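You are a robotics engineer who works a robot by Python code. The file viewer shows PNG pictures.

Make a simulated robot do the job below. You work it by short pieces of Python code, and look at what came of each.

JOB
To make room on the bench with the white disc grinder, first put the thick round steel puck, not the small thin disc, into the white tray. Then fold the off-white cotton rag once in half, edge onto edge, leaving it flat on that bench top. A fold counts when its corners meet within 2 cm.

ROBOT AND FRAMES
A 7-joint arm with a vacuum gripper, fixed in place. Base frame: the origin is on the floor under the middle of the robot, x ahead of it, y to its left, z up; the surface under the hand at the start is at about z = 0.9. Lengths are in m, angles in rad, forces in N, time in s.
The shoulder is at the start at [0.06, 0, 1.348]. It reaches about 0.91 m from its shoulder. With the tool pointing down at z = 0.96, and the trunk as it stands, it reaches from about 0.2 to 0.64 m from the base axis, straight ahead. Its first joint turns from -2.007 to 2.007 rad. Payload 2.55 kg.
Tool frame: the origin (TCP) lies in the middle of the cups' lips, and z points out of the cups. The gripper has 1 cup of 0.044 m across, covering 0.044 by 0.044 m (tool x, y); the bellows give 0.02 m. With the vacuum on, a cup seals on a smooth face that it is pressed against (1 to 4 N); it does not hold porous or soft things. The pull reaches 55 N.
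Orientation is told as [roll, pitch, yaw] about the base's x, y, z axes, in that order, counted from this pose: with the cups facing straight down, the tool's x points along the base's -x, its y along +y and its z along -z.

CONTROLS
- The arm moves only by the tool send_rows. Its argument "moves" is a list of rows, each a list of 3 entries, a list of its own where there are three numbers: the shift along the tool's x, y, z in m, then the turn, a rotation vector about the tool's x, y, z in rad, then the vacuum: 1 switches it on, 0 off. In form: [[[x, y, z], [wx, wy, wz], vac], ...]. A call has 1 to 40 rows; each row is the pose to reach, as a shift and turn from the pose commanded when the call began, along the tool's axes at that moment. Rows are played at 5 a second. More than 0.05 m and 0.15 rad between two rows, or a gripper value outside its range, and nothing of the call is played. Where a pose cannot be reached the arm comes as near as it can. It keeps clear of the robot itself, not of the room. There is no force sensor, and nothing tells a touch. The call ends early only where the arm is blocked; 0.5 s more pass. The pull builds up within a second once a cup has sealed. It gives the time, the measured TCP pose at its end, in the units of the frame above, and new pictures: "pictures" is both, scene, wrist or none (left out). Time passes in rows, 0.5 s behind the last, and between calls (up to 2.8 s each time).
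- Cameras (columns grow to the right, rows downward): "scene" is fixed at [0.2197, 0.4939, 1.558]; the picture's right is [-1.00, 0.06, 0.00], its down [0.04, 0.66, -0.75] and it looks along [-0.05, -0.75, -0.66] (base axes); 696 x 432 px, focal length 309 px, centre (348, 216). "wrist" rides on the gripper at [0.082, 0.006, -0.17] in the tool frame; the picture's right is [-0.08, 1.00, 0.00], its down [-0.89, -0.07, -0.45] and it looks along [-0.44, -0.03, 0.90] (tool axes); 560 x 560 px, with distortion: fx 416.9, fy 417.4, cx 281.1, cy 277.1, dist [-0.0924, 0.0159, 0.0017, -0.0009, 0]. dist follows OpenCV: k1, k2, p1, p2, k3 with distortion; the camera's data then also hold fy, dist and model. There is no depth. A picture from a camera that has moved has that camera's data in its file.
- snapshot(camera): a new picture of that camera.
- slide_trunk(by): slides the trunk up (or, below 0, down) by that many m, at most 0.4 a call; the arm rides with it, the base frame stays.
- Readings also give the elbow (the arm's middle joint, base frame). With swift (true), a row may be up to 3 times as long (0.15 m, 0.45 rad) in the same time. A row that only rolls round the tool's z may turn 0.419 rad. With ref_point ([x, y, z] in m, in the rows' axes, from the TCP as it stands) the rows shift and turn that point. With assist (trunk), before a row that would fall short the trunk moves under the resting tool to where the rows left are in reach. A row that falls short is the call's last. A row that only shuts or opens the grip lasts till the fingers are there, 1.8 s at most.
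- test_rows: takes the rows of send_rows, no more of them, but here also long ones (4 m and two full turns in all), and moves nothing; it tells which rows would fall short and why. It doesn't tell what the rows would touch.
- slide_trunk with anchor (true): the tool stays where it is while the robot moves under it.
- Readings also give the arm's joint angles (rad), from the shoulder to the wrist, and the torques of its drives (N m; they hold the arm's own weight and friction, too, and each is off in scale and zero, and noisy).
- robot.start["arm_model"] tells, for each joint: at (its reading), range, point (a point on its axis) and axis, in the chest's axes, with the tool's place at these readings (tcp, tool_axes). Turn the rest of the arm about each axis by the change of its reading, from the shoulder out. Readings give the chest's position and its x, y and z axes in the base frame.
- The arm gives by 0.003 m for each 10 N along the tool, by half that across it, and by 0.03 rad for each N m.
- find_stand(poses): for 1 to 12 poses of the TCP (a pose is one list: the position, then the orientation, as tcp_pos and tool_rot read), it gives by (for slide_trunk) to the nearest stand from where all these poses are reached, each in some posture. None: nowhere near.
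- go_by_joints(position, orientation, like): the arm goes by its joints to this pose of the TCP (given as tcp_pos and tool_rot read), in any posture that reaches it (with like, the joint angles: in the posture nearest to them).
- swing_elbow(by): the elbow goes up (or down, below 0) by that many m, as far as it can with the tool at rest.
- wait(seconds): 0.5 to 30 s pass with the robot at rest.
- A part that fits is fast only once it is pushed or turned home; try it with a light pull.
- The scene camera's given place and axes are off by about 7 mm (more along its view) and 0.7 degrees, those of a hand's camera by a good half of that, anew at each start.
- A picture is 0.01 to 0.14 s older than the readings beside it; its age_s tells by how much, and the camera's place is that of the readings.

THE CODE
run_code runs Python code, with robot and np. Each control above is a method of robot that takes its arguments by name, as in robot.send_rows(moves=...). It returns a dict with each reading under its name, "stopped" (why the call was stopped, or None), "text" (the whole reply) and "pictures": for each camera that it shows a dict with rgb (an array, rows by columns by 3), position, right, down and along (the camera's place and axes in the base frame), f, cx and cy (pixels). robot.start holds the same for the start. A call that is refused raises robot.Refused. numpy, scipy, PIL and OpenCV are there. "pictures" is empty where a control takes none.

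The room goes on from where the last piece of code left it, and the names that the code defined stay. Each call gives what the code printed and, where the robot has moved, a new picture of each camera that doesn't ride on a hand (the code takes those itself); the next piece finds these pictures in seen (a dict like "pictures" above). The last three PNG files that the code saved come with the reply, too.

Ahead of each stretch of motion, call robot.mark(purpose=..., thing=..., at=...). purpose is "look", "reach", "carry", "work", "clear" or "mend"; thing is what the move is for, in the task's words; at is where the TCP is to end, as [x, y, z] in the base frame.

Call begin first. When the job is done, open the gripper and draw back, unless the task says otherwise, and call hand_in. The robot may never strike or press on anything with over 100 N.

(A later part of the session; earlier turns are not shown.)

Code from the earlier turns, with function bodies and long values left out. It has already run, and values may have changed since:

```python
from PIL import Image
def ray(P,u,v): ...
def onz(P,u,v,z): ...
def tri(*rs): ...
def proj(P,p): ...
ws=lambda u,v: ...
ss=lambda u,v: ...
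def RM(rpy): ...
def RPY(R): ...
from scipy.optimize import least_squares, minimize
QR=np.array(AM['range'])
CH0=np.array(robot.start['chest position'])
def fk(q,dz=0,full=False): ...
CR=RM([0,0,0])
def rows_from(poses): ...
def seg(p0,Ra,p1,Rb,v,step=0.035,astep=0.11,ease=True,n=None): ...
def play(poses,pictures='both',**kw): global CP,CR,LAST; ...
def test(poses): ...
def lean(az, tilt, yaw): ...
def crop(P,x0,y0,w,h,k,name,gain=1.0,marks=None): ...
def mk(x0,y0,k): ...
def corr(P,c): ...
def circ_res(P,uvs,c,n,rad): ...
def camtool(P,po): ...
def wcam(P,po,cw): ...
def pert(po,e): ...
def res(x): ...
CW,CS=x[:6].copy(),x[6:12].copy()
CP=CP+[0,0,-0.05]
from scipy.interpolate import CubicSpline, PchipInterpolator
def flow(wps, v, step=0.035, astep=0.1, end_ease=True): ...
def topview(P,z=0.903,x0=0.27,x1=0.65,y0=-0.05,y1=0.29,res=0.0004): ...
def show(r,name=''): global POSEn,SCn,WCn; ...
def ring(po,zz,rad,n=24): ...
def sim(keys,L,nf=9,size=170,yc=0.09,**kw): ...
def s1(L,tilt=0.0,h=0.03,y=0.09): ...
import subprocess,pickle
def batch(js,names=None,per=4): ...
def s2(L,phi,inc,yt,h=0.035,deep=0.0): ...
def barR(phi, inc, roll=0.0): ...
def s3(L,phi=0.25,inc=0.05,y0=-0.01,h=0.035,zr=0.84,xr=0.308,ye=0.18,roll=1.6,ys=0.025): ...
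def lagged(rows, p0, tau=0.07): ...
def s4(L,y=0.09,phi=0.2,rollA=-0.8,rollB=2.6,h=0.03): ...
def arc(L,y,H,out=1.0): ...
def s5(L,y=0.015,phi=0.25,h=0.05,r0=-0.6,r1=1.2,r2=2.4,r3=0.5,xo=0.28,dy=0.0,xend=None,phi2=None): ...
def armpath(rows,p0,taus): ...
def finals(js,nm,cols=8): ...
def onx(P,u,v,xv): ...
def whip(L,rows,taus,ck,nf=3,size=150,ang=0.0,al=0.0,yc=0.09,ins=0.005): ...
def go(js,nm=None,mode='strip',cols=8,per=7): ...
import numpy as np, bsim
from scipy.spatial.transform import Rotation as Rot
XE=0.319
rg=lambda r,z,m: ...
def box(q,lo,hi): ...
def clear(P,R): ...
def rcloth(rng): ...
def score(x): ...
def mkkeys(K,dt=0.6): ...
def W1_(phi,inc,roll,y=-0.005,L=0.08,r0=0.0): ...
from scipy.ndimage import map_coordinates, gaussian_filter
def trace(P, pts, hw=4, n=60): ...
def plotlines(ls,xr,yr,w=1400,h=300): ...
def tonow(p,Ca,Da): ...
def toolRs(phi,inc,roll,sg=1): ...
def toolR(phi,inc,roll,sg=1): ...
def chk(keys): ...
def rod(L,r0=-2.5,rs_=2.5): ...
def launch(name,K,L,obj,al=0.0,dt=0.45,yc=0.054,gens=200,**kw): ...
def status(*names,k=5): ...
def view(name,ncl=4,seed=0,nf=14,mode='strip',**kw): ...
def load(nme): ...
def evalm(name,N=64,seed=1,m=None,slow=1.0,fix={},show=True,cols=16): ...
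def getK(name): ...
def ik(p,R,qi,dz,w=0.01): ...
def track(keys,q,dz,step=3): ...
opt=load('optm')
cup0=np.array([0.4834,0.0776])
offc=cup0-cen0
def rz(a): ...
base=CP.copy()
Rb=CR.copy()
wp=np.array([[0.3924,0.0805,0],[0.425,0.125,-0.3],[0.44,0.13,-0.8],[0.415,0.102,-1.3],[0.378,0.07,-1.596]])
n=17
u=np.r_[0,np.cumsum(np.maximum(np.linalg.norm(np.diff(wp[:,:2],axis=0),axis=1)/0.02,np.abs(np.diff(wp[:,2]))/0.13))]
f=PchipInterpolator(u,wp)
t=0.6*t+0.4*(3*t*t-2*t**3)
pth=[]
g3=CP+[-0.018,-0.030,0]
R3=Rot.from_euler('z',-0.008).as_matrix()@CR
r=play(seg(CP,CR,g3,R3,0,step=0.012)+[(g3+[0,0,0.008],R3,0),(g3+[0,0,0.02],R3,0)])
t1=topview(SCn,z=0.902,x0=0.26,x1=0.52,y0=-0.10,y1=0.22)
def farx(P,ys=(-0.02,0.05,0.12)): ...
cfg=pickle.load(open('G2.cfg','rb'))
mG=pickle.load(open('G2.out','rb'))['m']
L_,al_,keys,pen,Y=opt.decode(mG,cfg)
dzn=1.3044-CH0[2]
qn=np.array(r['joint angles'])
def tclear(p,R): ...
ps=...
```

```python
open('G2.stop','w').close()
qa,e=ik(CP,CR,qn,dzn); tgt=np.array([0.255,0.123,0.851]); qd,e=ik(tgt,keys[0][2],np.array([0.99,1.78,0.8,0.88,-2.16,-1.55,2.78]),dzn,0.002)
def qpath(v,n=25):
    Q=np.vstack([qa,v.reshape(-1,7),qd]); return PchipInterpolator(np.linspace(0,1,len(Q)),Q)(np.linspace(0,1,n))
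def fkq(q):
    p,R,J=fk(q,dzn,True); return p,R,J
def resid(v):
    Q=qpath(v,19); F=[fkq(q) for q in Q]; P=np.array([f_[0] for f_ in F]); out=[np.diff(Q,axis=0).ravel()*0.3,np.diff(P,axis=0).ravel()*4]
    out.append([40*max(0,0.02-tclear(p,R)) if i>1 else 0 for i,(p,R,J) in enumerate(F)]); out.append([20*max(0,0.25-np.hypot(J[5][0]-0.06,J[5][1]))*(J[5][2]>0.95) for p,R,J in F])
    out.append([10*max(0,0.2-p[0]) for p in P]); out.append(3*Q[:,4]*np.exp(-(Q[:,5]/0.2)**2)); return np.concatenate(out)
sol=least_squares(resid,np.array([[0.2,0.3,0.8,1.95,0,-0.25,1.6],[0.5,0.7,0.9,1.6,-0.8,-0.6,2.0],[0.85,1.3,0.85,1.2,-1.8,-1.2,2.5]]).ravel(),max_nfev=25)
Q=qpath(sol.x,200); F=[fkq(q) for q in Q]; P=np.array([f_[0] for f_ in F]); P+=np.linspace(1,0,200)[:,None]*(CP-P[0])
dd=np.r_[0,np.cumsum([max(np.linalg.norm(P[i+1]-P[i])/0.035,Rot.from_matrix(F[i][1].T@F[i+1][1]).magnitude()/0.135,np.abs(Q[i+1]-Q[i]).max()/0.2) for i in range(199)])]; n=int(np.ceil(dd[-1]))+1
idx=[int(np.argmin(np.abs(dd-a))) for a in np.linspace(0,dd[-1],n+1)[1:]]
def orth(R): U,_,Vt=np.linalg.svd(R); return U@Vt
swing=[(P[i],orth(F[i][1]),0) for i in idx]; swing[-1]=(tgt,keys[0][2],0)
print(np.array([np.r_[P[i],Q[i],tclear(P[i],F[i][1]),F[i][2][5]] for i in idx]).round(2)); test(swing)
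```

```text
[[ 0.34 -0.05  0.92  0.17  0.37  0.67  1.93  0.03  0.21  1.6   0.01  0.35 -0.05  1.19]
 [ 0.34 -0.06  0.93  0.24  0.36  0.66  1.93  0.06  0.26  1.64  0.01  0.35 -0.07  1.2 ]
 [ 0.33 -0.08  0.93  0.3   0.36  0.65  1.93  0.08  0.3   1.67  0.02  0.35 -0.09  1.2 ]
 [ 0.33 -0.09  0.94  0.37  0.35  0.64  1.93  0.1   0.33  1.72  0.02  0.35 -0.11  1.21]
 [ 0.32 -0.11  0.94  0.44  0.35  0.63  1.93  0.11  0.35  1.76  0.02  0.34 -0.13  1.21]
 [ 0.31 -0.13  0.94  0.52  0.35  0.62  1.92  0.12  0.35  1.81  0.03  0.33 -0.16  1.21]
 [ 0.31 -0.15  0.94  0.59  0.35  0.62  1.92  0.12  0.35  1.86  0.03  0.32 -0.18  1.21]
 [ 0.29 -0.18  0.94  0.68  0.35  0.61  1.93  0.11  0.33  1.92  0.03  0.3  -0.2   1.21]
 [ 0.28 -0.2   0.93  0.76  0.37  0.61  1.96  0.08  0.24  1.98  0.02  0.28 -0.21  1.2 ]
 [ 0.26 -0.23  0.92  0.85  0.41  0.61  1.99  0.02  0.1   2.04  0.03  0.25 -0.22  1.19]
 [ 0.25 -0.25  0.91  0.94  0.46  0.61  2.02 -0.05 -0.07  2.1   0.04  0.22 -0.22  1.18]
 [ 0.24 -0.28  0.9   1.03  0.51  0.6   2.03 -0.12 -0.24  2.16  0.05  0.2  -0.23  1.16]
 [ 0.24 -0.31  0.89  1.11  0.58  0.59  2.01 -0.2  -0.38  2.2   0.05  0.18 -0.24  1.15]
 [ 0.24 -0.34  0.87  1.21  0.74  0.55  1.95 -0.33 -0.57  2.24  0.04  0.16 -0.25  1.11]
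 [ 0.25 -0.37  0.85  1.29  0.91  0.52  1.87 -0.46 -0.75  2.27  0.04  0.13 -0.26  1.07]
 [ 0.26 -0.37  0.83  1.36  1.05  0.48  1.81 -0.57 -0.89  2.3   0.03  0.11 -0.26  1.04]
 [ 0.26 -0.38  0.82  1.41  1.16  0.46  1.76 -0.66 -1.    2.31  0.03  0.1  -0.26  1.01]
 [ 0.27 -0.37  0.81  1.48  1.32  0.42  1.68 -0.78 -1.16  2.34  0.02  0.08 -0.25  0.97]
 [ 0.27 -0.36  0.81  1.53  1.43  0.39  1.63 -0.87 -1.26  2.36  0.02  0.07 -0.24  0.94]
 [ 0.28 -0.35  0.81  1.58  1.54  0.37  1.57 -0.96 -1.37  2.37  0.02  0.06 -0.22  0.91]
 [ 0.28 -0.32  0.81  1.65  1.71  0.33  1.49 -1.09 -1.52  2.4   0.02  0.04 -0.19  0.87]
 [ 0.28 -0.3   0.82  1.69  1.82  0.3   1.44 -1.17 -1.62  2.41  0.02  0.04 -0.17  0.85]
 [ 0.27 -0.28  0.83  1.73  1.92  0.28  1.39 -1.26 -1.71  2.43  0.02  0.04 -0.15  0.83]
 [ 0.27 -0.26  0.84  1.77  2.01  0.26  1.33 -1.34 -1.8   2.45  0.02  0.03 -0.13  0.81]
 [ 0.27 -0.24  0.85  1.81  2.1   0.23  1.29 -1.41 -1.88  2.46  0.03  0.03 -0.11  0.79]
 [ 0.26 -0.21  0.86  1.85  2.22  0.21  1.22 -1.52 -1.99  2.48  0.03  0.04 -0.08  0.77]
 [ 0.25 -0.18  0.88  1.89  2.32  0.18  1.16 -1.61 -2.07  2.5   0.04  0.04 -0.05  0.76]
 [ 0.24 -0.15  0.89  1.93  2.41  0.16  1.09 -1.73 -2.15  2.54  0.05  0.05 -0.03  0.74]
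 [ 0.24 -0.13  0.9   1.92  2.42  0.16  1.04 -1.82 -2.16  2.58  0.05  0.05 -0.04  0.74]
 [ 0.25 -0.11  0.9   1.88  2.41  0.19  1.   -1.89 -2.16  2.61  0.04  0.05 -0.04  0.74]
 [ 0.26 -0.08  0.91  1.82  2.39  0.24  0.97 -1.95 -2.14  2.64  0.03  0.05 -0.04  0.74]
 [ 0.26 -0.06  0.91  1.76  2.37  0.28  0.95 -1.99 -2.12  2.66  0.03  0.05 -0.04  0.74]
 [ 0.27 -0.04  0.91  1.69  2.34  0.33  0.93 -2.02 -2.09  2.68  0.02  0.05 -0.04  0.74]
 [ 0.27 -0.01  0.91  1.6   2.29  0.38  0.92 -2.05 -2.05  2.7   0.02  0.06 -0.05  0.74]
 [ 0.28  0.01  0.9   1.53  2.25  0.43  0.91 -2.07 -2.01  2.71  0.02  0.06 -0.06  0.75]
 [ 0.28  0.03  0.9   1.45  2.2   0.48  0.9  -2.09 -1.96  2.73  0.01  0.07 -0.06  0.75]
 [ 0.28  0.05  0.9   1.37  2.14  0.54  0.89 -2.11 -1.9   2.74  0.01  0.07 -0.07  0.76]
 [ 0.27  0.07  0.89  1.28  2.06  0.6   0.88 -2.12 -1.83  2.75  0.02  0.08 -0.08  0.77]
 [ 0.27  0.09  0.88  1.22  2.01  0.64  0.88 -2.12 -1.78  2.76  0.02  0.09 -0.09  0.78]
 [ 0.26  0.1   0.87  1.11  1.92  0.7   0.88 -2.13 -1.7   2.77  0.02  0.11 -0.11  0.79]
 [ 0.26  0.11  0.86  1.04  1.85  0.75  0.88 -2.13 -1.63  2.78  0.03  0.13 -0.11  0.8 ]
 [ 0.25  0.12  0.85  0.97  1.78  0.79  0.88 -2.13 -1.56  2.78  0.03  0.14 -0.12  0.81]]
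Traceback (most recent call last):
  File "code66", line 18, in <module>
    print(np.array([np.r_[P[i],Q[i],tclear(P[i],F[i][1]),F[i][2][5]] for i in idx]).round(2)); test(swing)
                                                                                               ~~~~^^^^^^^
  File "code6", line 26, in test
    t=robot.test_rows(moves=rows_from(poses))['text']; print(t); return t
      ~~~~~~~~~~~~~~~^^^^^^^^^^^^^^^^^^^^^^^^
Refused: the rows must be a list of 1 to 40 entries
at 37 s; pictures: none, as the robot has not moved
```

```python
import inspect
s=robot.snapshot(camera='scene'); w=robot.snapshot(camera='wrist')
from PIL import Image
Image.fromarray(s['pictures']['scene']['rgb']).resize((1392,864),Image.LANCZOS).save('a.png')
Image.fromarray(w['pictures']['wrist']['rgb']).save('b.png')
print(s['text'])
print(robot.start['arm_model'])
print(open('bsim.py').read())
```

```text
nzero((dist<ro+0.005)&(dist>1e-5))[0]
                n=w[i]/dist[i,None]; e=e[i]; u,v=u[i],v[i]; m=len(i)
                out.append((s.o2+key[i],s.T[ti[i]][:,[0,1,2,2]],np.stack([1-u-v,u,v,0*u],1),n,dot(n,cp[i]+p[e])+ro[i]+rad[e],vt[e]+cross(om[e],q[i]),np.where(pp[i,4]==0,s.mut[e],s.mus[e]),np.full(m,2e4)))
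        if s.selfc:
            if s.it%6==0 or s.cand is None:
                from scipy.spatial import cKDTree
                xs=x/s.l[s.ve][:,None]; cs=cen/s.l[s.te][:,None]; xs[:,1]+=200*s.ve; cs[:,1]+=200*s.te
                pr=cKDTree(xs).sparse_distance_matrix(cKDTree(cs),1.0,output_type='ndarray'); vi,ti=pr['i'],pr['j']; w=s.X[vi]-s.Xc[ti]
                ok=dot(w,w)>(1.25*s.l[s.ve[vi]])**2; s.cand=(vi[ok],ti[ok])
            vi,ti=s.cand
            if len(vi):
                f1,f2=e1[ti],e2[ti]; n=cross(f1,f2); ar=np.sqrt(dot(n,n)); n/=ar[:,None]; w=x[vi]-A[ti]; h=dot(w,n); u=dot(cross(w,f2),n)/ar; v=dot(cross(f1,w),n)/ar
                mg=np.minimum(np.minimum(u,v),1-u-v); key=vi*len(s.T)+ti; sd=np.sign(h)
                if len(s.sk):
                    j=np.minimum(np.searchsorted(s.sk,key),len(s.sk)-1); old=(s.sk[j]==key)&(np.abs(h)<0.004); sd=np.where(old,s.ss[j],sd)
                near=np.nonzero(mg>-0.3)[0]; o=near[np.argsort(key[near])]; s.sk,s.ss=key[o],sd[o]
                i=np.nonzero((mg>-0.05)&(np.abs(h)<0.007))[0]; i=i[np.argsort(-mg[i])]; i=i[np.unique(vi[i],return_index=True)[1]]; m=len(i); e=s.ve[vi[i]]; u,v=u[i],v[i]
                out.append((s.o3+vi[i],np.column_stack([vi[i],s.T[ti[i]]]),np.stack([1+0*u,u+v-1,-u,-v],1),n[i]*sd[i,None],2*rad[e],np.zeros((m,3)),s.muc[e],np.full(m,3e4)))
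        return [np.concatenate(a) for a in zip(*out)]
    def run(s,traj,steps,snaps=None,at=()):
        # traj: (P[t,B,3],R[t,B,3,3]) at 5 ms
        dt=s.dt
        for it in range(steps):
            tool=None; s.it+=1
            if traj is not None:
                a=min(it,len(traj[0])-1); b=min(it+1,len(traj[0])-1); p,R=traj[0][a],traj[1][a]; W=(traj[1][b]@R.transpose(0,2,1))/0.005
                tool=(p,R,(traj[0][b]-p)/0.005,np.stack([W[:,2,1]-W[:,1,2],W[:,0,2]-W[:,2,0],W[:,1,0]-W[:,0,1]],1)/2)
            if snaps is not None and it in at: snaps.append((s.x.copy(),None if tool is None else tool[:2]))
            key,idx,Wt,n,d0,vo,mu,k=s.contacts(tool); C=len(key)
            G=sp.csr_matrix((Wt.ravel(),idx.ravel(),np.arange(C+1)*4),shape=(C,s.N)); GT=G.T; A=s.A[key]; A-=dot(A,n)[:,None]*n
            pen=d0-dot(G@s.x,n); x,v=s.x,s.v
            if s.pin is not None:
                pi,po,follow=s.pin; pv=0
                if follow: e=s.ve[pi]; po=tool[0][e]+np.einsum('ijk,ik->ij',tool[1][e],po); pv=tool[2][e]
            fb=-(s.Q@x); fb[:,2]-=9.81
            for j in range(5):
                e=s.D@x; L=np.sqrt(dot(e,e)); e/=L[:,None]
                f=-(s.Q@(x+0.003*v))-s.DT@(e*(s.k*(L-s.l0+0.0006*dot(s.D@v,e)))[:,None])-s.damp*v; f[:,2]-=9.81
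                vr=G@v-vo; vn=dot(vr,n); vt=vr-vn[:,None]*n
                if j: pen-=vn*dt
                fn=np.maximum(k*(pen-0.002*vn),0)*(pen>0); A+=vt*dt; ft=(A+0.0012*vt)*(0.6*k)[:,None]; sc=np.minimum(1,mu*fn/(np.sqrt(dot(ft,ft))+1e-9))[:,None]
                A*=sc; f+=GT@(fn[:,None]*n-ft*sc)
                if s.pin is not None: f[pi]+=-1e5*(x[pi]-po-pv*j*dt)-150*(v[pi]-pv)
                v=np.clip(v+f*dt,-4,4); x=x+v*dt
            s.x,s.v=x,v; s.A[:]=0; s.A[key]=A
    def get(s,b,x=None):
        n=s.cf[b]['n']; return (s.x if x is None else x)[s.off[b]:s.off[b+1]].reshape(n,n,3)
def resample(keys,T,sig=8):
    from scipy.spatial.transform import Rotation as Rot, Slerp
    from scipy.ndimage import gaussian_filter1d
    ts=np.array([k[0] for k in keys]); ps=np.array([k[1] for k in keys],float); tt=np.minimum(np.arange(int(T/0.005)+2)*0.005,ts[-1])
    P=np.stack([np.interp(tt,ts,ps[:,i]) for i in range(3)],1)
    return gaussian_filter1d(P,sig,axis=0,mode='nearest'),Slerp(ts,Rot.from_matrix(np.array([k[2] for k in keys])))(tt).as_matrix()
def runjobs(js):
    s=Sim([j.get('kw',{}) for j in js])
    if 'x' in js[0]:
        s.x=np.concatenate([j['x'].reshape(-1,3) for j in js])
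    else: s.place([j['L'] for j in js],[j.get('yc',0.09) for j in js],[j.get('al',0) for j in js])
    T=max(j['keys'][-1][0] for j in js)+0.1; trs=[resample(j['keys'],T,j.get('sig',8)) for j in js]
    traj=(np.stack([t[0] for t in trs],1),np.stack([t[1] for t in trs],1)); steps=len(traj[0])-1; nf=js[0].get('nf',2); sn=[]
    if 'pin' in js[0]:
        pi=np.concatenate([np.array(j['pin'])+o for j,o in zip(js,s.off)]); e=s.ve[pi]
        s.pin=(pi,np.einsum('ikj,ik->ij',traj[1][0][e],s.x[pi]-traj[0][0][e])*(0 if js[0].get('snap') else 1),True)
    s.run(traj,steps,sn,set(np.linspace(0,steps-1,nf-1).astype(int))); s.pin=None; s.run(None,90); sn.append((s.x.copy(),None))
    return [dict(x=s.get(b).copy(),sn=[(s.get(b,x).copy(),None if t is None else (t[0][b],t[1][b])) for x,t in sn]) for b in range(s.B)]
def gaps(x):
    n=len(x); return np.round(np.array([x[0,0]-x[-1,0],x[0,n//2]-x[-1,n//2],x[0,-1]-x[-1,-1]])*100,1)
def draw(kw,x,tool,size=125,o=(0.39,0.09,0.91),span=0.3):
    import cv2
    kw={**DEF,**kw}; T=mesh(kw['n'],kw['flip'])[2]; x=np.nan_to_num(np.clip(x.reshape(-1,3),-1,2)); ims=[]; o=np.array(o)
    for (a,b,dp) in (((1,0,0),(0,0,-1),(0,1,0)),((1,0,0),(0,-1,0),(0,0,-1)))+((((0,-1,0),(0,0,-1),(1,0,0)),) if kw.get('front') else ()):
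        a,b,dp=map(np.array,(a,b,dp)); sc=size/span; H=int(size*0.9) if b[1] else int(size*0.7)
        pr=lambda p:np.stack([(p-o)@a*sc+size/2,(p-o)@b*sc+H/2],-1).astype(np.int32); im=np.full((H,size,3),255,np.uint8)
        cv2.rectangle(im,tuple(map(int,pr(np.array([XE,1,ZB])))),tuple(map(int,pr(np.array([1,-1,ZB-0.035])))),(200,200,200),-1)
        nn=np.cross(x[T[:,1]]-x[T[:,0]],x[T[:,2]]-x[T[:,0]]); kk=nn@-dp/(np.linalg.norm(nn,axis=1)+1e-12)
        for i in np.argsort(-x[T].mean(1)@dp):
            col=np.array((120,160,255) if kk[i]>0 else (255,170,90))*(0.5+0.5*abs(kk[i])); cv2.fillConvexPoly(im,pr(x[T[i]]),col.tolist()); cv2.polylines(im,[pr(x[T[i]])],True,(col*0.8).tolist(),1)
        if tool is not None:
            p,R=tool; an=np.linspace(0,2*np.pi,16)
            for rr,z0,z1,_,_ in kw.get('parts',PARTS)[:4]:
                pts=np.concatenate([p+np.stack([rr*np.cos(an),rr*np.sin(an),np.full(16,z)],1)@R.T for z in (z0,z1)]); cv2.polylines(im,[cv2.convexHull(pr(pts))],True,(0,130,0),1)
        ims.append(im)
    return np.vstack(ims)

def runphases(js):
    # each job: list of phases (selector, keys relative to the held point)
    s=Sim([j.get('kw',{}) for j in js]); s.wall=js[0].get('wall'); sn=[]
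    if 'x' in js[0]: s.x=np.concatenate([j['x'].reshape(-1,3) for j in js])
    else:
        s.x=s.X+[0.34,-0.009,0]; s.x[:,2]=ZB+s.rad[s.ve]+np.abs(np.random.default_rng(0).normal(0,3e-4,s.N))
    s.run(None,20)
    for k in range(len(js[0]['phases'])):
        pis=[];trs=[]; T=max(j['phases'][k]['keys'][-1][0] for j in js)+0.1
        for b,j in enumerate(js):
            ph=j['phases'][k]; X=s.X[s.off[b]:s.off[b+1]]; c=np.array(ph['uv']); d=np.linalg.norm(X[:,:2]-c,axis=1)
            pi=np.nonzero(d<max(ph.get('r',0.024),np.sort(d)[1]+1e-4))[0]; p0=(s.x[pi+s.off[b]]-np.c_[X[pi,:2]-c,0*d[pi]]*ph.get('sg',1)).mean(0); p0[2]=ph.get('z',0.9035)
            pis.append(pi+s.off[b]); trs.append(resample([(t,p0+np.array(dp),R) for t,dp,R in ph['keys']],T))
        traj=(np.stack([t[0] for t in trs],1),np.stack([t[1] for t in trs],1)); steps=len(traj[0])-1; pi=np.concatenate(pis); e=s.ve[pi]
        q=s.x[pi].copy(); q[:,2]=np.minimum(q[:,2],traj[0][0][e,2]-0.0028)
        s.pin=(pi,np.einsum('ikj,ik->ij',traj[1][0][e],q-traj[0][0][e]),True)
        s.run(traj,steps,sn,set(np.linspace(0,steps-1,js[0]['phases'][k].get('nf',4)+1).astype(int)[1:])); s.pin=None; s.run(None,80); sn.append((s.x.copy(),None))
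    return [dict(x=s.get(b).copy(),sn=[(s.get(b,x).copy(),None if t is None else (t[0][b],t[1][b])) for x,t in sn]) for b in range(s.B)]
at 37 s; pictures: a.png, b.png
```

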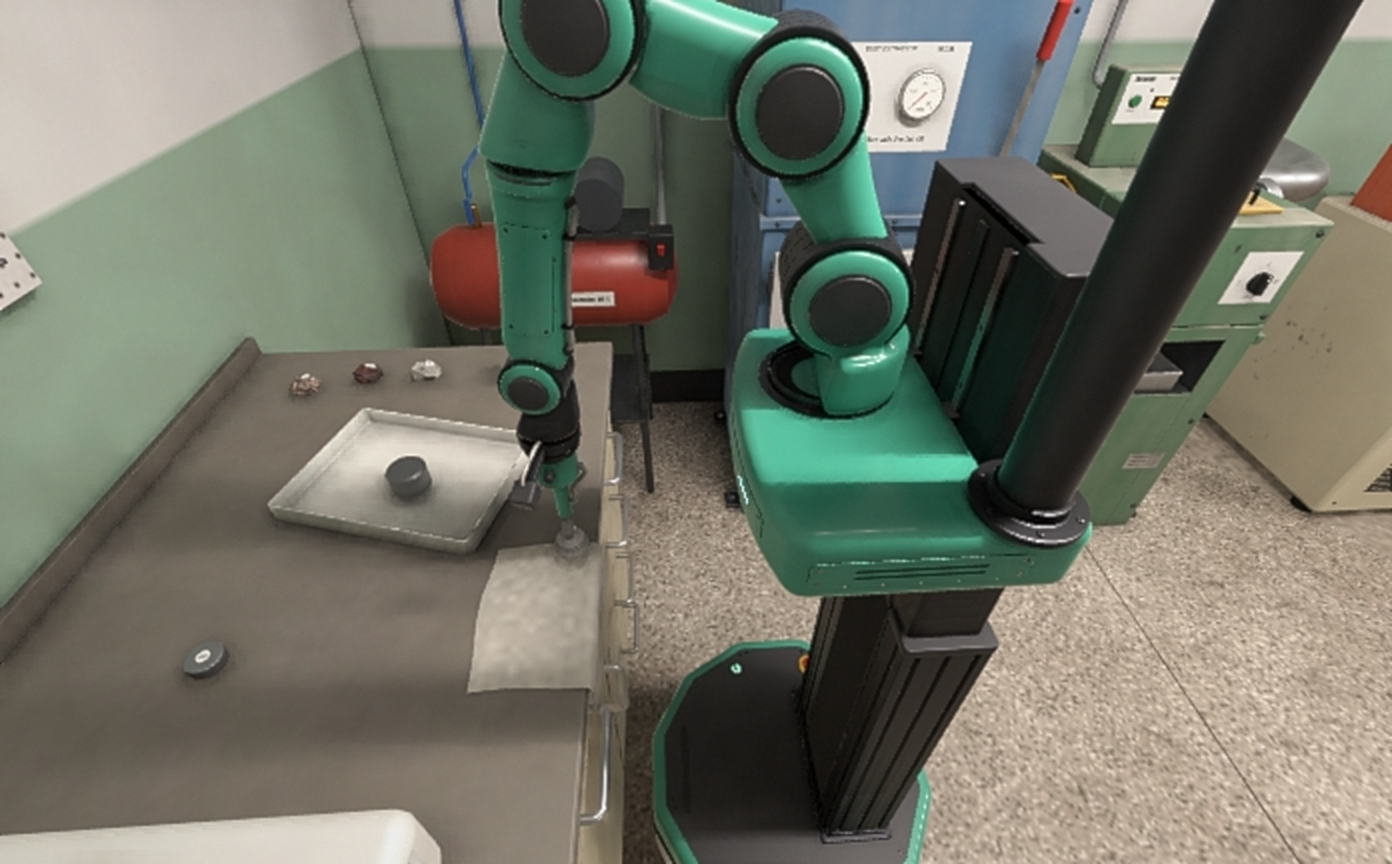

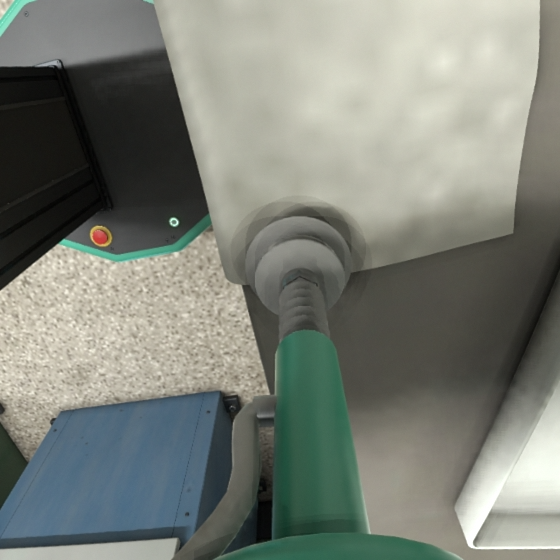

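```python
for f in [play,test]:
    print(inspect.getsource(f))
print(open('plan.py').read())
np.set_printoptions(precision=3,suppress=True,linewidth=160)
print(np.c_[[k[0] for k in keys],Y][::2])
print(QR, CH0, dzn)
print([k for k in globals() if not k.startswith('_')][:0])
```

```text
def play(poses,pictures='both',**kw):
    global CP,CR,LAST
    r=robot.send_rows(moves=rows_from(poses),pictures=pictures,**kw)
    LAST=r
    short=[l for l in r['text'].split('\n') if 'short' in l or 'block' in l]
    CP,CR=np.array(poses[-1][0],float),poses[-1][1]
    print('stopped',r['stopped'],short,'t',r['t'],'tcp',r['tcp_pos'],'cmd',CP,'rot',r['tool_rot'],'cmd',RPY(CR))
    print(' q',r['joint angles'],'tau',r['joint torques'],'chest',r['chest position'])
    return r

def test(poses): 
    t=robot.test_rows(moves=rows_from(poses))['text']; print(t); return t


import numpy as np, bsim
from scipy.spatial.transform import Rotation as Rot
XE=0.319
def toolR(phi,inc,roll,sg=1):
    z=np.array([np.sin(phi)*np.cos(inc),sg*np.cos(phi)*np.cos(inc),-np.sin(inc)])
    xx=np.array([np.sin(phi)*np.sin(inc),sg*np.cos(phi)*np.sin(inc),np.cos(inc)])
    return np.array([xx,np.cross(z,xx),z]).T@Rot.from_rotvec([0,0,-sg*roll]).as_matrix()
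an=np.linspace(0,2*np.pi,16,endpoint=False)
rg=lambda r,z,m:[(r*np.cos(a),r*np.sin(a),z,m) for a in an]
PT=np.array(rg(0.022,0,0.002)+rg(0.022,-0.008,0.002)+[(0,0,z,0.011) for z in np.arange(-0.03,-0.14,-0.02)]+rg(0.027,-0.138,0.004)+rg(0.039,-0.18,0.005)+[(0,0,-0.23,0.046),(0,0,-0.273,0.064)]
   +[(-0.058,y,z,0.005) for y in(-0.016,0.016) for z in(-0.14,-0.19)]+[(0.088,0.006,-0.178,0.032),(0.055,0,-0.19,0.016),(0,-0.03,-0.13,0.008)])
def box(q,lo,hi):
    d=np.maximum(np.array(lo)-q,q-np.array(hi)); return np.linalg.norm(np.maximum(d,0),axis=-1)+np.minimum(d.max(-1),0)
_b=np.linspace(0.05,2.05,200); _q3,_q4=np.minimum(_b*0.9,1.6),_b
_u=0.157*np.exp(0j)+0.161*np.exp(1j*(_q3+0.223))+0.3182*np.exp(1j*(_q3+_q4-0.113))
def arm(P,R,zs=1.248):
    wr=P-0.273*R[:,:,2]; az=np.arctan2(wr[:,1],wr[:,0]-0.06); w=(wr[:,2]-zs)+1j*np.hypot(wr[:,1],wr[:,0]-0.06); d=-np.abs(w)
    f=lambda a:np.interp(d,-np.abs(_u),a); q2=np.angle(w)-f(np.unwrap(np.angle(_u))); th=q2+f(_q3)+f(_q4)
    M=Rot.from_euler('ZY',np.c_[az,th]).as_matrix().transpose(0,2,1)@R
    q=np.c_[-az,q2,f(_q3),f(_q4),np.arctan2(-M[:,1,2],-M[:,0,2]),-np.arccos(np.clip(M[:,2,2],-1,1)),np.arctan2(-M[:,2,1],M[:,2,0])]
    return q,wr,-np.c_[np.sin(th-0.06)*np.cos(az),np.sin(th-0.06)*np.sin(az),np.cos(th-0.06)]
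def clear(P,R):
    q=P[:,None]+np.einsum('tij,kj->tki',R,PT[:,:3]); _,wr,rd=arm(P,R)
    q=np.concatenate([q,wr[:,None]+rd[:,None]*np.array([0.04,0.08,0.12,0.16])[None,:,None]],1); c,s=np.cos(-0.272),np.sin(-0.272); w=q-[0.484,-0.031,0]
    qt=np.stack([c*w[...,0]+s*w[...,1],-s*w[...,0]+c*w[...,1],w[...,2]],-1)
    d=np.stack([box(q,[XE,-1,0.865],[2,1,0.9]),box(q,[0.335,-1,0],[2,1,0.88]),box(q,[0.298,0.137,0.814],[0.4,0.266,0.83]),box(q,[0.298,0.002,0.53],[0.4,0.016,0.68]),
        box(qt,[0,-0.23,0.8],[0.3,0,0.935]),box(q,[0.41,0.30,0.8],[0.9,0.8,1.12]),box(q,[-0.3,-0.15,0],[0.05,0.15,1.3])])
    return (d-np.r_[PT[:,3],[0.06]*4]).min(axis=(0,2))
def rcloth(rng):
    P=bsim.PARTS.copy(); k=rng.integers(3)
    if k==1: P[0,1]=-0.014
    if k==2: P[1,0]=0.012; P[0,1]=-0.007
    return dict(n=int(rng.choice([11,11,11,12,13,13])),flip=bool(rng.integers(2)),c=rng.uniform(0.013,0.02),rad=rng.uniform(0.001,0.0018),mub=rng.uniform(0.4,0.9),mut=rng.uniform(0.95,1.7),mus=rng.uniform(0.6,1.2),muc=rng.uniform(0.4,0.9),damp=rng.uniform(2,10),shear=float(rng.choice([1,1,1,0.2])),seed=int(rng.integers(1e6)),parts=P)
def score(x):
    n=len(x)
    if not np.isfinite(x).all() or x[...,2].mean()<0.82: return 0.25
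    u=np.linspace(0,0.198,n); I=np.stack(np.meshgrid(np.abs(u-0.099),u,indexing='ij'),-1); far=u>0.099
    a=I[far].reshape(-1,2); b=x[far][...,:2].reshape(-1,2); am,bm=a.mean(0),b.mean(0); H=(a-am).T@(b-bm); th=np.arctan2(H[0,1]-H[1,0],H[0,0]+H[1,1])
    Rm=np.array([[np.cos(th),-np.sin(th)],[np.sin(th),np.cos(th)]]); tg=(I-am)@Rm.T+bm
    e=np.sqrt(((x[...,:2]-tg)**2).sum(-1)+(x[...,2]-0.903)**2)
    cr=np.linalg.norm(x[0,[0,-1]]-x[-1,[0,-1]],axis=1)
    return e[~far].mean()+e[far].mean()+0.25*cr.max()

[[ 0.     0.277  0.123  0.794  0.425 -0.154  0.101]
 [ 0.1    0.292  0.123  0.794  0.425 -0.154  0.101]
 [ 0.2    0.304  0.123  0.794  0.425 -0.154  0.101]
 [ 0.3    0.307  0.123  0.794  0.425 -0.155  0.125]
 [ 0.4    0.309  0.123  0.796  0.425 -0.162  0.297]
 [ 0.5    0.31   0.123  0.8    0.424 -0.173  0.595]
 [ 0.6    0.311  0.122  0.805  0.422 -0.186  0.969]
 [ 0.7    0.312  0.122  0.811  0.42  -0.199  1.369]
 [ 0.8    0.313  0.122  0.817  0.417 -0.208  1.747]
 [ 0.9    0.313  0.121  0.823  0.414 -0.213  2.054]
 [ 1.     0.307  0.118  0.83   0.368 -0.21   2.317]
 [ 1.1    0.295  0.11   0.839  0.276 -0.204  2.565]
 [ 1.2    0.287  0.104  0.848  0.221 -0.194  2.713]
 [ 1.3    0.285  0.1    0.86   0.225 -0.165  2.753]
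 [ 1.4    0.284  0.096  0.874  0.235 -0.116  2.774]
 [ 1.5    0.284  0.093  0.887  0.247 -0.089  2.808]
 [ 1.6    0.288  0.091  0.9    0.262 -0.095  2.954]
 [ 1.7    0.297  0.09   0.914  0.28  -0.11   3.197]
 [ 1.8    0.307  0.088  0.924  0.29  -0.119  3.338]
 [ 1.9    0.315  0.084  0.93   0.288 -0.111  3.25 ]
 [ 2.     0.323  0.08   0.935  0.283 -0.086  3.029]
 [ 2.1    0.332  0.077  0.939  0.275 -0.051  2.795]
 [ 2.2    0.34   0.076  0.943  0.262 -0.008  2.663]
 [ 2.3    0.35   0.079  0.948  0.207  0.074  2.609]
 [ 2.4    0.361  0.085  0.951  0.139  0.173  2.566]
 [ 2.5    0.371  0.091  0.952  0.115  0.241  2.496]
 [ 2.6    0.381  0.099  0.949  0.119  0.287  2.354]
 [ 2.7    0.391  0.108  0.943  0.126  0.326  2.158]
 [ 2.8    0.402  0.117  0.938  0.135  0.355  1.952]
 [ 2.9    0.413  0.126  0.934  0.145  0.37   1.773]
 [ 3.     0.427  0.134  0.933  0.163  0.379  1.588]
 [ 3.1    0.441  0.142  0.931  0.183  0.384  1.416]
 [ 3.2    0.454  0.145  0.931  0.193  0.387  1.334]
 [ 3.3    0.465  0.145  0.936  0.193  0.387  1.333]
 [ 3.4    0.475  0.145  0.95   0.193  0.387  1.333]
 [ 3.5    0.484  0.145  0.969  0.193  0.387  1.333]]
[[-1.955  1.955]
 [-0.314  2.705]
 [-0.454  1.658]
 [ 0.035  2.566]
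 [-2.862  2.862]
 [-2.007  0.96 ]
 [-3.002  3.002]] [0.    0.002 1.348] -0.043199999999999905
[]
at 37 s; pictures: none, as the robot has not moved
```

```python
qs=np.array([0.12,0.372,0.675,1.95,0.007,0.147,1.539])
tgt=np.array([0.255,0.123,0.851]); Rt=keys[0][2]
qd,e=ik(tgt,Rt,np.array([0.97,1.78,0.79,0.88,-2.13,-1.56,2.78]),dzn); print(qd,e)
def path(V,n=60):
    Q=np.vstack([qs,V.reshape(-1,7),qd]); u=np.linspace(0,1,len(Q))
    return PchipInterpolator(u,Q)(np.linspace(0,1,n))
def cst(V,verbose=False):
    Q=path(V,30); F=[fk(q,dzn,True) for q in Q]; P=np.array([f[0] for f in F]); Rr=[f[1] for f in F]; W=np.array([f[2][5] for f in F])
    c=np.array([tclear(p,R) for p,R in zip(P,Rr)])
    need=np.minimum(0.004+np.arange(30)*0.004,0.018)
    ang=np.array([Rot.from_matrix(a.T@b).magnitude() for a,b in zip(Rr[:-1],Rr[1:])])
    rad=np.hypot(W[:,0]-0.06,W[:,1]); rmin=np.interp(W[:,2],[0.85,1.0,1.1],[0.145,0.2,0.25])
    res=np.r_[np.diff(P,axis=0).ravel()*6,ang*2,np.diff(Q,axis=0).ravel()*0.8,np.maximum(need-c,0)*60,np.maximum(rmin-rad,0)*20,np.maximum(np.abs(Q[:,4])-0.15,0)*np.maximum(Q[:,5]+0.28,0)*3]
    if verbose: print(np.c_[P,W,Q,c,rad])
    return res
V0=np.array([[0.15,0.55,0.75,1.9,-0.1,-0.3,1.5],[0.4,0.9,0.8,1.6,-1.2,-0.4,2.2],[0.7,1.35,0.8,1.25,-1.9,-0.95,2.6]])
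sol=least_squares(cst,V0.ravel(),max_nfev=40); cst(sol.x,True); print(sol.cost)
```

```text
[ 0.968  1.777  0.788  0.88  -2.133 -1.564  2.781] 5.061471752312477e-07
[[ 0.349 -0.035  0.917  0.349 -0.035  1.19   0.12   0.372  0.675  1.95   0.007  0.147  1.539  0.005  0.291]
 [ 0.333 -0.037  0.924  0.34  -0.038  1.197  0.134  0.374  0.62   2.025  0.006  0.149  1.539  0.011  0.282]
 [ 0.319 -0.039  0.929  0.331 -0.041  1.201  0.15   0.378  0.574  2.085  0.003  0.151  1.54   0.016  0.275]
 [ 0.308 -0.043  0.932  0.325 -0.045  1.204  0.169  0.386  0.537  2.131 -0.001  0.152  1.541  0.018  0.269]
 [ 0.298 -0.046  0.933  0.319 -0.05   1.206  0.189  0.396  0.508  2.165 -0.007  0.152  1.542  0.02   0.264]
 [ 0.29  -0.05   0.933  0.315 -0.055  1.205  0.212  0.408  0.487  2.188 -0.015  0.153  1.544  0.019  0.261]
 [ 0.282 -0.055  0.932  0.311 -0.061  1.203  0.236  0.423  0.474  2.201 -0.024  0.153  1.546  0.018  0.258]
 [ 0.274 -0.059  0.929  0.308 -0.067  1.2    0.261  0.439  0.468  2.207 -0.035  0.153  1.548  0.018  0.256]
 [ 0.268 -0.065  0.922  0.304 -0.073  1.192  0.289  0.467  0.473  2.198 -0.06   0.142  1.56   0.018  0.255]
 [ 0.265 -0.072  0.904  0.301 -0.08   1.175  0.32   0.524  0.494  2.163 -0.125  0.096  1.599  0.017  0.254]
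 [ 0.265 -0.078  0.879  0.296 -0.088  1.15   0.355  0.603  0.527  2.106 -0.222  0.024  1.66   0.017  0.252]
 [ 0.266 -0.079  0.849  0.288 -0.095  1.12   0.392  0.696  0.567  2.035 -0.342 -0.066  1.736  0.016  0.247]
 [ 0.267 -0.073  0.818  0.276 -0.1    1.089  0.431  0.792  0.611  1.957 -0.475 -0.164  1.819  0.016  0.238]
 [ 0.267 -0.061  0.79   0.263 -0.104  1.059  0.472  0.884  0.655  1.877 -0.611 -0.262  1.905  0.016  0.228]
 [ 0.268 -0.045  0.769  0.249 -0.107  1.034  0.512  0.961  0.693  1.803 -0.741 -0.35   1.984  0.018  0.217]
 [ 0.27  -0.031  0.756  0.238 -0.111  1.015  0.553  1.018  0.725  1.74  -0.862 -0.422  2.054  0.022  0.21 ]
 [ 0.271 -0.016  0.748  0.227 -0.115  0.998  0.6    1.064  0.759  1.677 -0.994 -0.487  2.128  0.023  0.203]
 [ 0.271  0.001  0.744  0.215 -0.119  0.983  0.651  1.106  0.794  1.614 -1.136 -0.549  2.205  0.027  0.195]
 [ 0.269  0.019  0.744  0.204 -0.123  0.968  0.703  1.144  0.828  1.55  -1.281 -0.61   2.283  0.035  0.189]
 [ 0.267  0.036  0.747  0.193 -0.126  0.955  0.753  1.182  0.859  1.486 -1.421 -0.671  2.359  0.041  0.183]
 [ 0.265  0.052  0.753  0.184 -0.128  0.941  0.798  1.221  0.883  1.423 -1.55  -0.736  2.428  0.038  0.179]
 [ 0.265  0.065  0.759  0.177 -0.131  0.928  0.835  1.264  0.898  1.36  -1.661 -0.806  2.49   0.034  0.176]
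 [ 0.267  0.077  0.766  0.173 -0.132  0.914  0.862  1.314  0.902  1.298 -1.747 -0.882  2.54   0.029  0.174]
 [ 0.268  0.088  0.774  0.168 -0.133  0.9    0.884  1.369  0.899  1.237 -1.823 -0.964  2.585  0.023  0.172]
 [ 0.268  0.098  0.785  0.164 -0.133  0.885  0.906  1.428  0.893  1.177 -1.894 -1.053  2.628  0.019  0.169]
 [ 0.266  0.108  0.797  0.159 -0.132  0.87   0.925  1.491  0.883  1.117 -1.96  -1.146  2.667  0.019  0.165]
 [ 0.263  0.116  0.81   0.154 -0.13   0.855  0.942  1.558  0.868  1.057 -2.018 -1.244  2.703  0.022  0.161]
 [ 0.26   0.121  0.824  0.15  -0.128  0.84   0.955  1.628  0.848  0.998 -2.068 -1.347  2.734  0.025  0.156]
 [ 0.257  0.124  0.838  0.146 -0.125  0.824  0.964  1.701  0.822  0.939 -2.106 -1.454  2.761  0.028  0.152]
 [ 0.255  0.123  0.851  0.144 -0.123  0.809  0.968  1.777  0.788  0.88  -2.133 -1.564  2.781  0.03   0.148]]
0.7912478360614459
at 37 s; pictures: none, as the robot has not moved
```

```python
def qrows(Q,dz,n=None,step=0.036,astep=0.11):
    F=[fk(q,dz) for q in Q]; P=np.array([f[0] for f in F]); Rr=Rot.from_matrix(np.array([f[1] for f in F]))
    d=np.r_[0,np.cumsum(np.maximum(np.maximum(np.linalg.norm(np.diff(P,axis=0),axis=1)/step,(Rr[:-1].inv()*Rr[1:]).magnitude()/astep),np.abs(np.diff(Q,axis=0)).max(1)/0.2))]
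    n=n or int(np.ceil(d[-1]*1.25)); t=np.arange(1,n+1)/n; t=0.5*t+0.5*(3*t*t-2*t**3); u=np.interp(t*d[-1],d,np.arange(len(Q)))
    Qi=np.array([[np.interp(a,np.arange(len(Q)),Q[:,j]) for j in range(7)] for a in u])
    return [(*fk(q,dz),0) for q in Qi],Qi
sw,Qi=qrows(path(sol.x,200),dzn); print(len(sw))
t=test(sw)
kk=[(p+[0,0,0.057],R,0) for _,p,R in keys[::4]]
t=test(sw[1::2]+[sw[-1]]+kk[:14])
kk=[(p,R,0) for _,p,R in keys[::4]]
t=test(sw[1::2]+[sw[-1]]+kk)
print(robot.find_stand(poses=[list(p)+list(RPY(R)) for _,p,R in keys[::6]][:12])['text'])
```

```text
27
would fall short: row 26, 27 (row 26: the arm would meet the robot's body; short by 0.007 m and 0.052 rad; the last pose is in reach with the trunk moved by -0.05 m; with assist the robot looks for a place from which the rows are in reach)
would fall short: row 13, 14, 15, 16, 17, 18, 19, 20, 21, 24, 25, 26, 27, 28 (row 13: the arm would meet the robot's body; short by 0.007 m and 0.052 rad; another posture of the arm reaches the last pose; with assist the robot looks for a place from which the rows are in reach)
would fall short: row 13, 14, 15, 16, 17, 18, 19, 20, 21, 22, 23, 24, 25, 26, 27, 28, 29, 30, 31, 32 (row 13: the arm would meet the robot's body; short by 0.007 m and 0.052 rad; another posture of the arm reaches the last pose; with assist the robot looks for a place from which the rows are in reach)
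by: -0.1
at 37 s; pictures: scene
```

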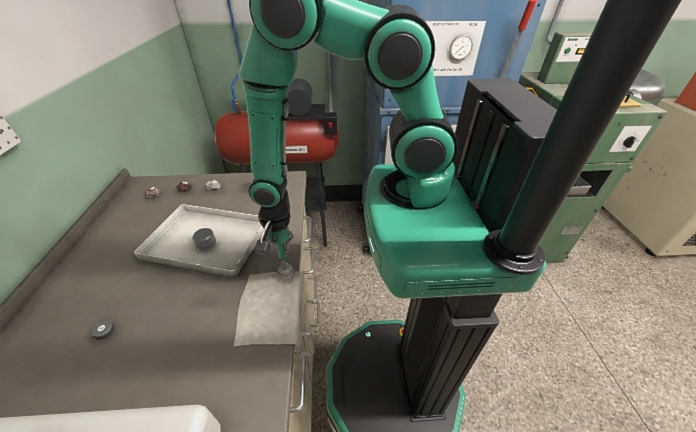

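```python
def mkswing(dz_off):
    global qd,sol
    qd,e=ik(np.array([0.262,0.123,0.794+dz_off]),Rt,np.array([0.97,1.78,0.79,0.88,-2.13,-1.56,2.78]),dzn)
    V=sol.x.reshape(-1,7).copy()
    return qrows(path(V.ravel(),200),dzn)
for off in [0.08,0.1,0.12,0.15]:
    sw,Qi=mkswing(off); print(off,qd)
    kk=[(p+[0,0,off],R,0) for _,p,R in keys[::4]]
    t=test(sw[1::2]+[sw[-1]]+kk)
r=robot.test_rows(moves=rows_from(sw)); print({k:v for k,v in r.items() if k!='pictures'})
```

```text
0.08 [ 0.93   1.665  0.835  0.972 -2.097 -1.561  2.752]
would fall short: row 24, 25, 26, 27, 28, 29, 30, 31, 32 (row 24: the arm would meet the robot's body; short by 0.026 m and 5.114 rad; another posture of the arm reaches the last pose; with assist the robot looks for a place from which the rows are in reach)
0.1 [ 0.93   1.575  0.871  1.055 -2.096 -1.547  2.728]
would fall short: row 24, 25, 26, 27, 28, 29, 30, 31, 32 (row 24: the arm would meet the robot's body; short by 0.026 m and 5.166 rad; another posture of the arm reaches the last pose; with assist the robot looks for a place from which the rows are in reach)
0.12 [ 0.93   1.489  0.898  1.138 -2.096 -1.534  2.706]
would fall short: row 24, 25, 26, 27, 28, 29, 30, 31, 32 (row 24: the arm would meet the robot's body; short by 0.027 m and 5.271 rad; another posture of the arm reaches the last pose; with assist the robot looks for a place from which the rows are in reach)
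0.15 [ 0.93   1.368  0.925  1.265 -2.094 -1.518  2.678]
would fall short: row 24, 25, 26, 27, 28, 29, 30, 31, 32 (row 24: the arm would meet the robot's body; short by 0.027 m and 5.393 rad; another posture of the arm reaches the last pose; with assist the robot looks for a place from which the rows are in reach)
{'stopped': None, 'text': 'every row is in reach', 'every row is in reach': ''}
at 37 s; pictures: scene
```

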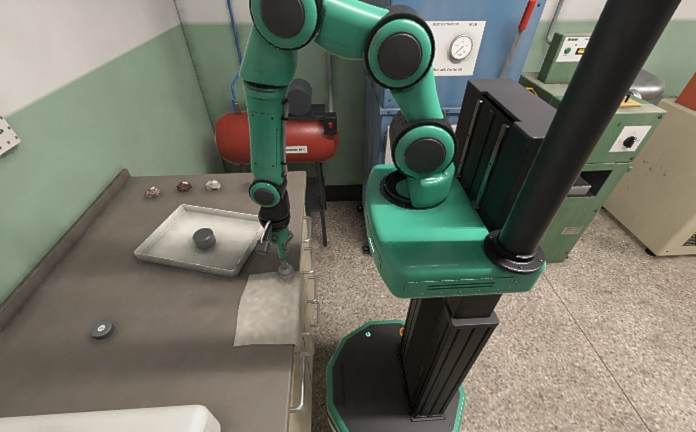

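```python
def rows_c(poses):
    rows=rows_from(poses); prev=np.zeros(3)
    for r in rows:
        w=np.array(r[1]); a=np.linalg.norm(w)
        if a>1e-6:
            c=[w, w*(a-2*np.pi)/a]; w=min(c,key=lambda x:np.linalg.norm(x-prev))
        r[1]=[float(x) for x in w]; prev=w
    return rows
for off in [0.06,0.07,0.08,0.1,0.12]:
    sw,Qi=mkswing(off)
    kk=[(p+[0,0,off],R,0) for _,p,R in keys[::4]]
    print(off,robot.test_rows(moves=rows_c(sw[1::2]+[sw[-1]]+kk))['text'])
```

```text
0.06 would fall short: row 13, 14, 15, 16, 17, 18, 19 (row 13: the arm would meet the robot's body; short by 0.007 m and 0.052 rad; another posture of the arm reaches the last pose; with assist the robot looks for a place from which the rows are in reach)
0.07 would fall short: row 14, 16 (row 14: the arm would meet the robot's body; short by 0.006 m and 0.052 rad; another posture of the arm reaches the last pose; with assist the robot looks for a place from which the rows are in reach)
0.08 every row is in reach
0.1 every row is in reach
0.12 every row is in reach
at 37 s; pictures: scene
```

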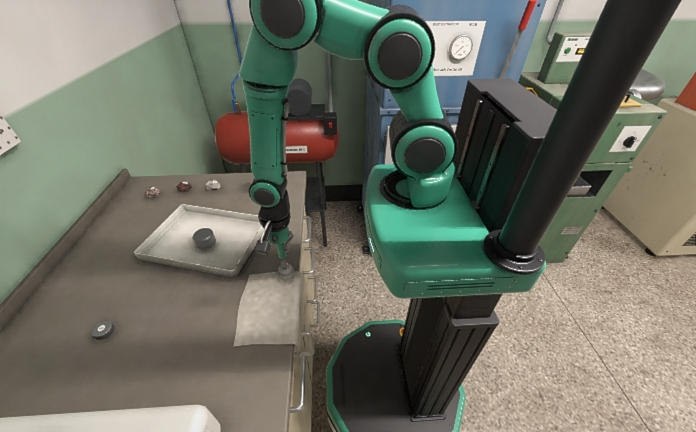

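```python
qd,e=ik(np.array([0.262,0.123,0.894]),Rt,np.array([0.93,1.575,0.871,1.055,-2.096,-1.547,2.728]),dzn)
sol=least_squares(cst,sol.x,max_nfev=40); cst(sol.x,True)
sw,Qi=qrows(path(sol.x,200),dzn); print(len(sw))
print(robot.test_rows(moves=rows_c(sw))['text'])
# forearm along the fold path with the trunk 0.1 lower
q=qd.copy()
for t_,p,R in keys[::4]:
    q,e=ik(p,R,q,dzn-0.1); J=fk(q,dzn-0.1,True)[2]; fa=J[5]+(J[3]-J[5])*np.linspace(0,1,8)[:,None]
    print(round(t_,2),q,round(e,4),'wrist',J[5],'bench clr',round((box(fa,[XE,-1,0.6],[2,1,0.9])-0.06).min(),3),'tray',round((box(fa,[0.43,-0.33,0.8],[0.8,-0.03,0.935])-0.06).min(),3))
```

```text
[[ 0.349 -0.035  0.917  0.349 -0.035  1.19   0.12   0.372  0.675  1.95   0.007  0.147  1.539  0.005  0.291]
 [ 0.333 -0.04   0.926  0.339 -0.041  1.199  0.145  0.375  0.606  2.036  0.005  0.146  1.532  0.013  0.282]
 [ 0.32  -0.045  0.932  0.33  -0.047  1.205  0.171  0.385  0.544  2.108 -0.     0.142  1.526  0.019  0.274]
 [ 0.309 -0.051  0.936  0.323 -0.053  1.208  0.198  0.399  0.489  2.167 -0.009  0.136  1.522  0.023  0.268]
 [ 0.3   -0.056  0.937  0.316 -0.059  1.21   0.226  0.419  0.444  2.212 -0.021  0.128  1.52   0.024  0.263]
 [ 0.291 -0.062  0.936  0.31  -0.066  1.209  0.255  0.442  0.409  2.244 -0.035  0.118  1.519  0.023  0.259]
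 [ 0.283 -0.067  0.933  0.305 -0.072  1.205  0.285  0.468  0.386  2.264 -0.052  0.106  1.518  0.02   0.255]
 [ 0.274 -0.072  0.928  0.3   -0.079  1.2    0.315  0.496  0.376  2.273 -0.072  0.093  1.518  0.017  0.252]
 [ 0.267 -0.077  0.918  0.295 -0.085  1.19   0.346  0.535  0.378  2.265 -0.107  0.071  1.531  0.018  0.25 ]
 [ 0.264 -0.083  0.9    0.291 -0.093  1.171  0.379  0.604  0.391  2.23  -0.187  0.026  1.58   0.019  0.249]
 [ 0.263 -0.086  0.874  0.287 -0.1    1.146  0.412  0.694  0.41   2.176 -0.302 -0.038  1.658  0.019  0.248]
 [ 0.264 -0.084  0.845  0.281 -0.106  1.117  0.447  0.793  0.434  2.11  -0.439 -0.114  1.754  0.019  0.245]
 [ 0.265 -0.075  0.816  0.272 -0.112  1.087  0.482  0.892  0.461  2.038 -0.588 -0.197  1.858  0.018  0.239]
 [ 0.266 -0.06   0.792  0.261 -0.115  1.06   0.519  0.98   0.488  1.97  -0.736 -0.279  1.959  0.018  0.232]
 [ 0.267 -0.043  0.776  0.25  -0.119  1.038  0.555  1.048  0.512  1.912 -0.873 -0.355  2.047  0.018  0.224]
 [ 0.27  -0.03   0.769  0.241 -0.123  1.024  0.594  1.088  0.534  1.869 -0.992 -0.42   2.115  0.021  0.219]
 [ 0.272 -0.017  0.768  0.232 -0.128  1.014  0.638  1.117  0.554  1.834 -1.113 -0.48   2.179  0.023  0.214]
 [ 0.272 -0.003  0.77   0.222 -0.133  1.005  0.687  1.141  0.573  1.804 -1.237 -0.537  2.24   0.021  0.21 ]
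 [ 0.27   0.01   0.776  0.211 -0.138  0.997  0.736  1.161  0.593  1.776 -1.36  -0.594  2.299  0.019  0.205]
 [ 0.268  0.025  0.784  0.202 -0.142  0.99   0.782  1.18   0.614  1.747 -1.477 -0.653  2.354  0.018  0.2  ]
 [ 0.267  0.04   0.793  0.193 -0.144  0.982  0.822  1.2    0.635  1.715 -1.584 -0.714  2.406  0.018  0.196]
 [ 0.265  0.055  0.803  0.185 -0.144  0.972  0.853  1.224  0.656  1.678 -1.677 -0.781  2.454  0.019  0.191]
 [ 0.265  0.07   0.813  0.179 -0.142  0.961  0.871  1.254  0.68   1.632 -1.752 -0.855  2.497  0.019  0.186]
 [ 0.265  0.085  0.824  0.174 -0.14   0.949  0.885  1.289  0.704  1.576 -1.818 -0.936  2.538  0.019  0.181]
 [ 0.266  0.097  0.835  0.17  -0.138  0.934  0.897  1.328  0.729  1.509 -1.882 -1.023  2.576  0.018  0.176]
 [ 0.267  0.106  0.846  0.166 -0.136  0.919  0.908  1.371  0.756  1.433 -1.94  -1.118  2.612  0.018  0.172]
 [ 0.266  0.114  0.857  0.162 -0.134  0.903  0.918  1.418  0.783  1.348 -1.992 -1.217  2.646  0.018  0.168]
 [ 0.266  0.119  0.869  0.158 -0.131  0.886  0.924  1.467  0.812  1.256 -2.036 -1.322  2.677  0.019  0.164]
 [ 0.264  0.122  0.882  0.154 -0.127  0.869  0.929  1.52   0.841  1.158 -2.071 -1.432  2.704  0.021  0.159]
 [ 0.262  0.123  0.894  0.151 -0.123  0.852  0.93   1.575  0.871  1.055 -2.096 -1.547  2.728  0.023  0.153]]
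26
every row is in reach
0.0 [ 0.859  1.572  0.858  1.048 -2.029 -1.579  2.736] 0.0 wrist [ 0.165 -0.123  0.752] bench clr 0.071 tray 0.175
0.2 [ 0.743  1.568  0.83   1.033 -1.918 -1.63   2.765] 0.0 wrist [ 0.193 -0.123  0.752] bench clr 0.047 tray 0.152
0.4 [ 0.723  1.557  0.849  1.008 -1.9   -1.648  2.583] 0.0 wrist [ 0.198 -0.123  0.752] bench clr 0.044 tray 0.149
0.6 [ 0.709  1.512  0.941  0.932 -1.893 -1.684  1.938] 0.0001 wrist [ 0.202 -0.122  0.754] bench clr 0.044 tray 0.15
0.8 [ 0.7    1.442  1.064  0.845 -1.89  -1.717  1.192] 0.0001 wrist [ 0.204 -0.123  0.761] bench clr 0.045 tray 0.152
1.0 [ 0.712  1.351  1.159  0.796 -1.943 -1.723  0.669] 0.0001 wrist [ 0.211 -0.131  0.773] bench clr 0.043 tray 0.153
1.2 [ 0.749  1.23   1.213  0.783 -2.112 -1.722  0.356] 0.0 wrist [ 0.228 -0.157  0.796] bench clr 0.031 tray 0.142
1.4 [ 0.802  0.992  1.3    0.94  -2.145 -1.639  0.291] 0.0001 wrist [ 0.221 -0.168  0.842] bench clr 0.038 tray 0.149
1.6 [ 0.825  0.819  1.363  1.04  -2.139 -1.623  0.119] 0.0 wrist [ 0.217 -0.171  0.874] bench clr 0.042 tray 0.153
1.8 [ 0.789  0.72   1.415  1.04  -2.074 -1.674 -0.226] 0.0 wrist [ 0.23  -0.172  0.891] bench clr 0.029 tray 0.14
2.0 [ 0.766  0.67   1.349  1.117 -2.053 -1.659  0.117] 0.0 wrist [ 0.247 -0.181  0.911] bench clr 0.012 tray 0.123
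2.2 [ 0.729  0.596  1.272  1.215 -2.037 -1.605  0.531] 0.0001 wrist [ 0.27  -0.188  0.941] bench clr 0.004 tray 0.1
2.4 [ 0.601  0.437  1.2    1.3   -2.056 -1.491  0.759] 0.0 wrist [ 0.323 -0.181  0.998] bench clr 0.038 tray 0.064
2.6 [ 0.505  0.374  1.147  1.36  -2.014 -1.389  1.033] 0.0 wrist [ 0.35  -0.161  1.026] bench clr 0.066 tray 0.061
2.8 [ 0.416  0.395  1.082  1.403 -1.932 -1.299  1.451] 0.0001 wrist [ 0.367 -0.136  1.032] bench clr 0.072 tray 0.056
3.0 [ 0.342  0.442  1.015  1.414 -1.846 -1.254  1.834] 0.0001 wrist [ 0.386 -0.116  1.033] bench clr 0.073 tray 0.048
3.2 [ 0.288  0.495  0.955  1.396 -1.778 -1.229  2.12 ] 0.0 wrist [ 0.405 -0.103  1.034] bench clr 0.074 tray 0.042
3.4 [ 0.272  0.485  0.912  1.376 -1.788 -1.239  2.198] 0.0 wrist [ 0.427 -0.103  1.053] bench clr 0.093 tray 0.058
at 37 s; pictures: scene
```

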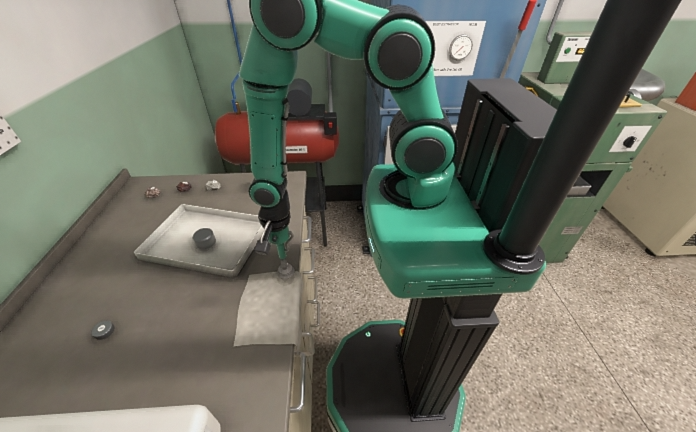

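```python
robot.mark(purpose='reach',thing='off-white cotton rag',at=[0.262,0.123,0.794])
r=play(sw,pictures='both')
show(r)
Image.fromarray(r['pictures']['scene']['rgb']).resize((1392,864),Image.LANCZOS).save('c.png')
W_hi=WCn; r_hi=r
```

```text
stopped stopped in row 25: the arm was blocked (arm near the robot's body); the commanded pose is now the measured one ["stopped in row 25: the arm was blocked (arm near the robot's body); the commanded pose is now the measured one"] t 42.6 tcp [0.2609, 0.1204, 0.8832] cmd [0.262 0.123 0.894] rot [1.772, 1.462, -0.211] cmd [2.565 1.387 0.561]
 q [0.949, 1.897, 0.04, 1.709, -2.063, -1.339, 2.592] tau [-0.34, -10.36, -1.69, 2.91, -0.22, -0.83, -0.1] chest [0.0, -0.0002, 1.3124]
at 43 s; pictures: scene, a.png, b.png, c.png
```

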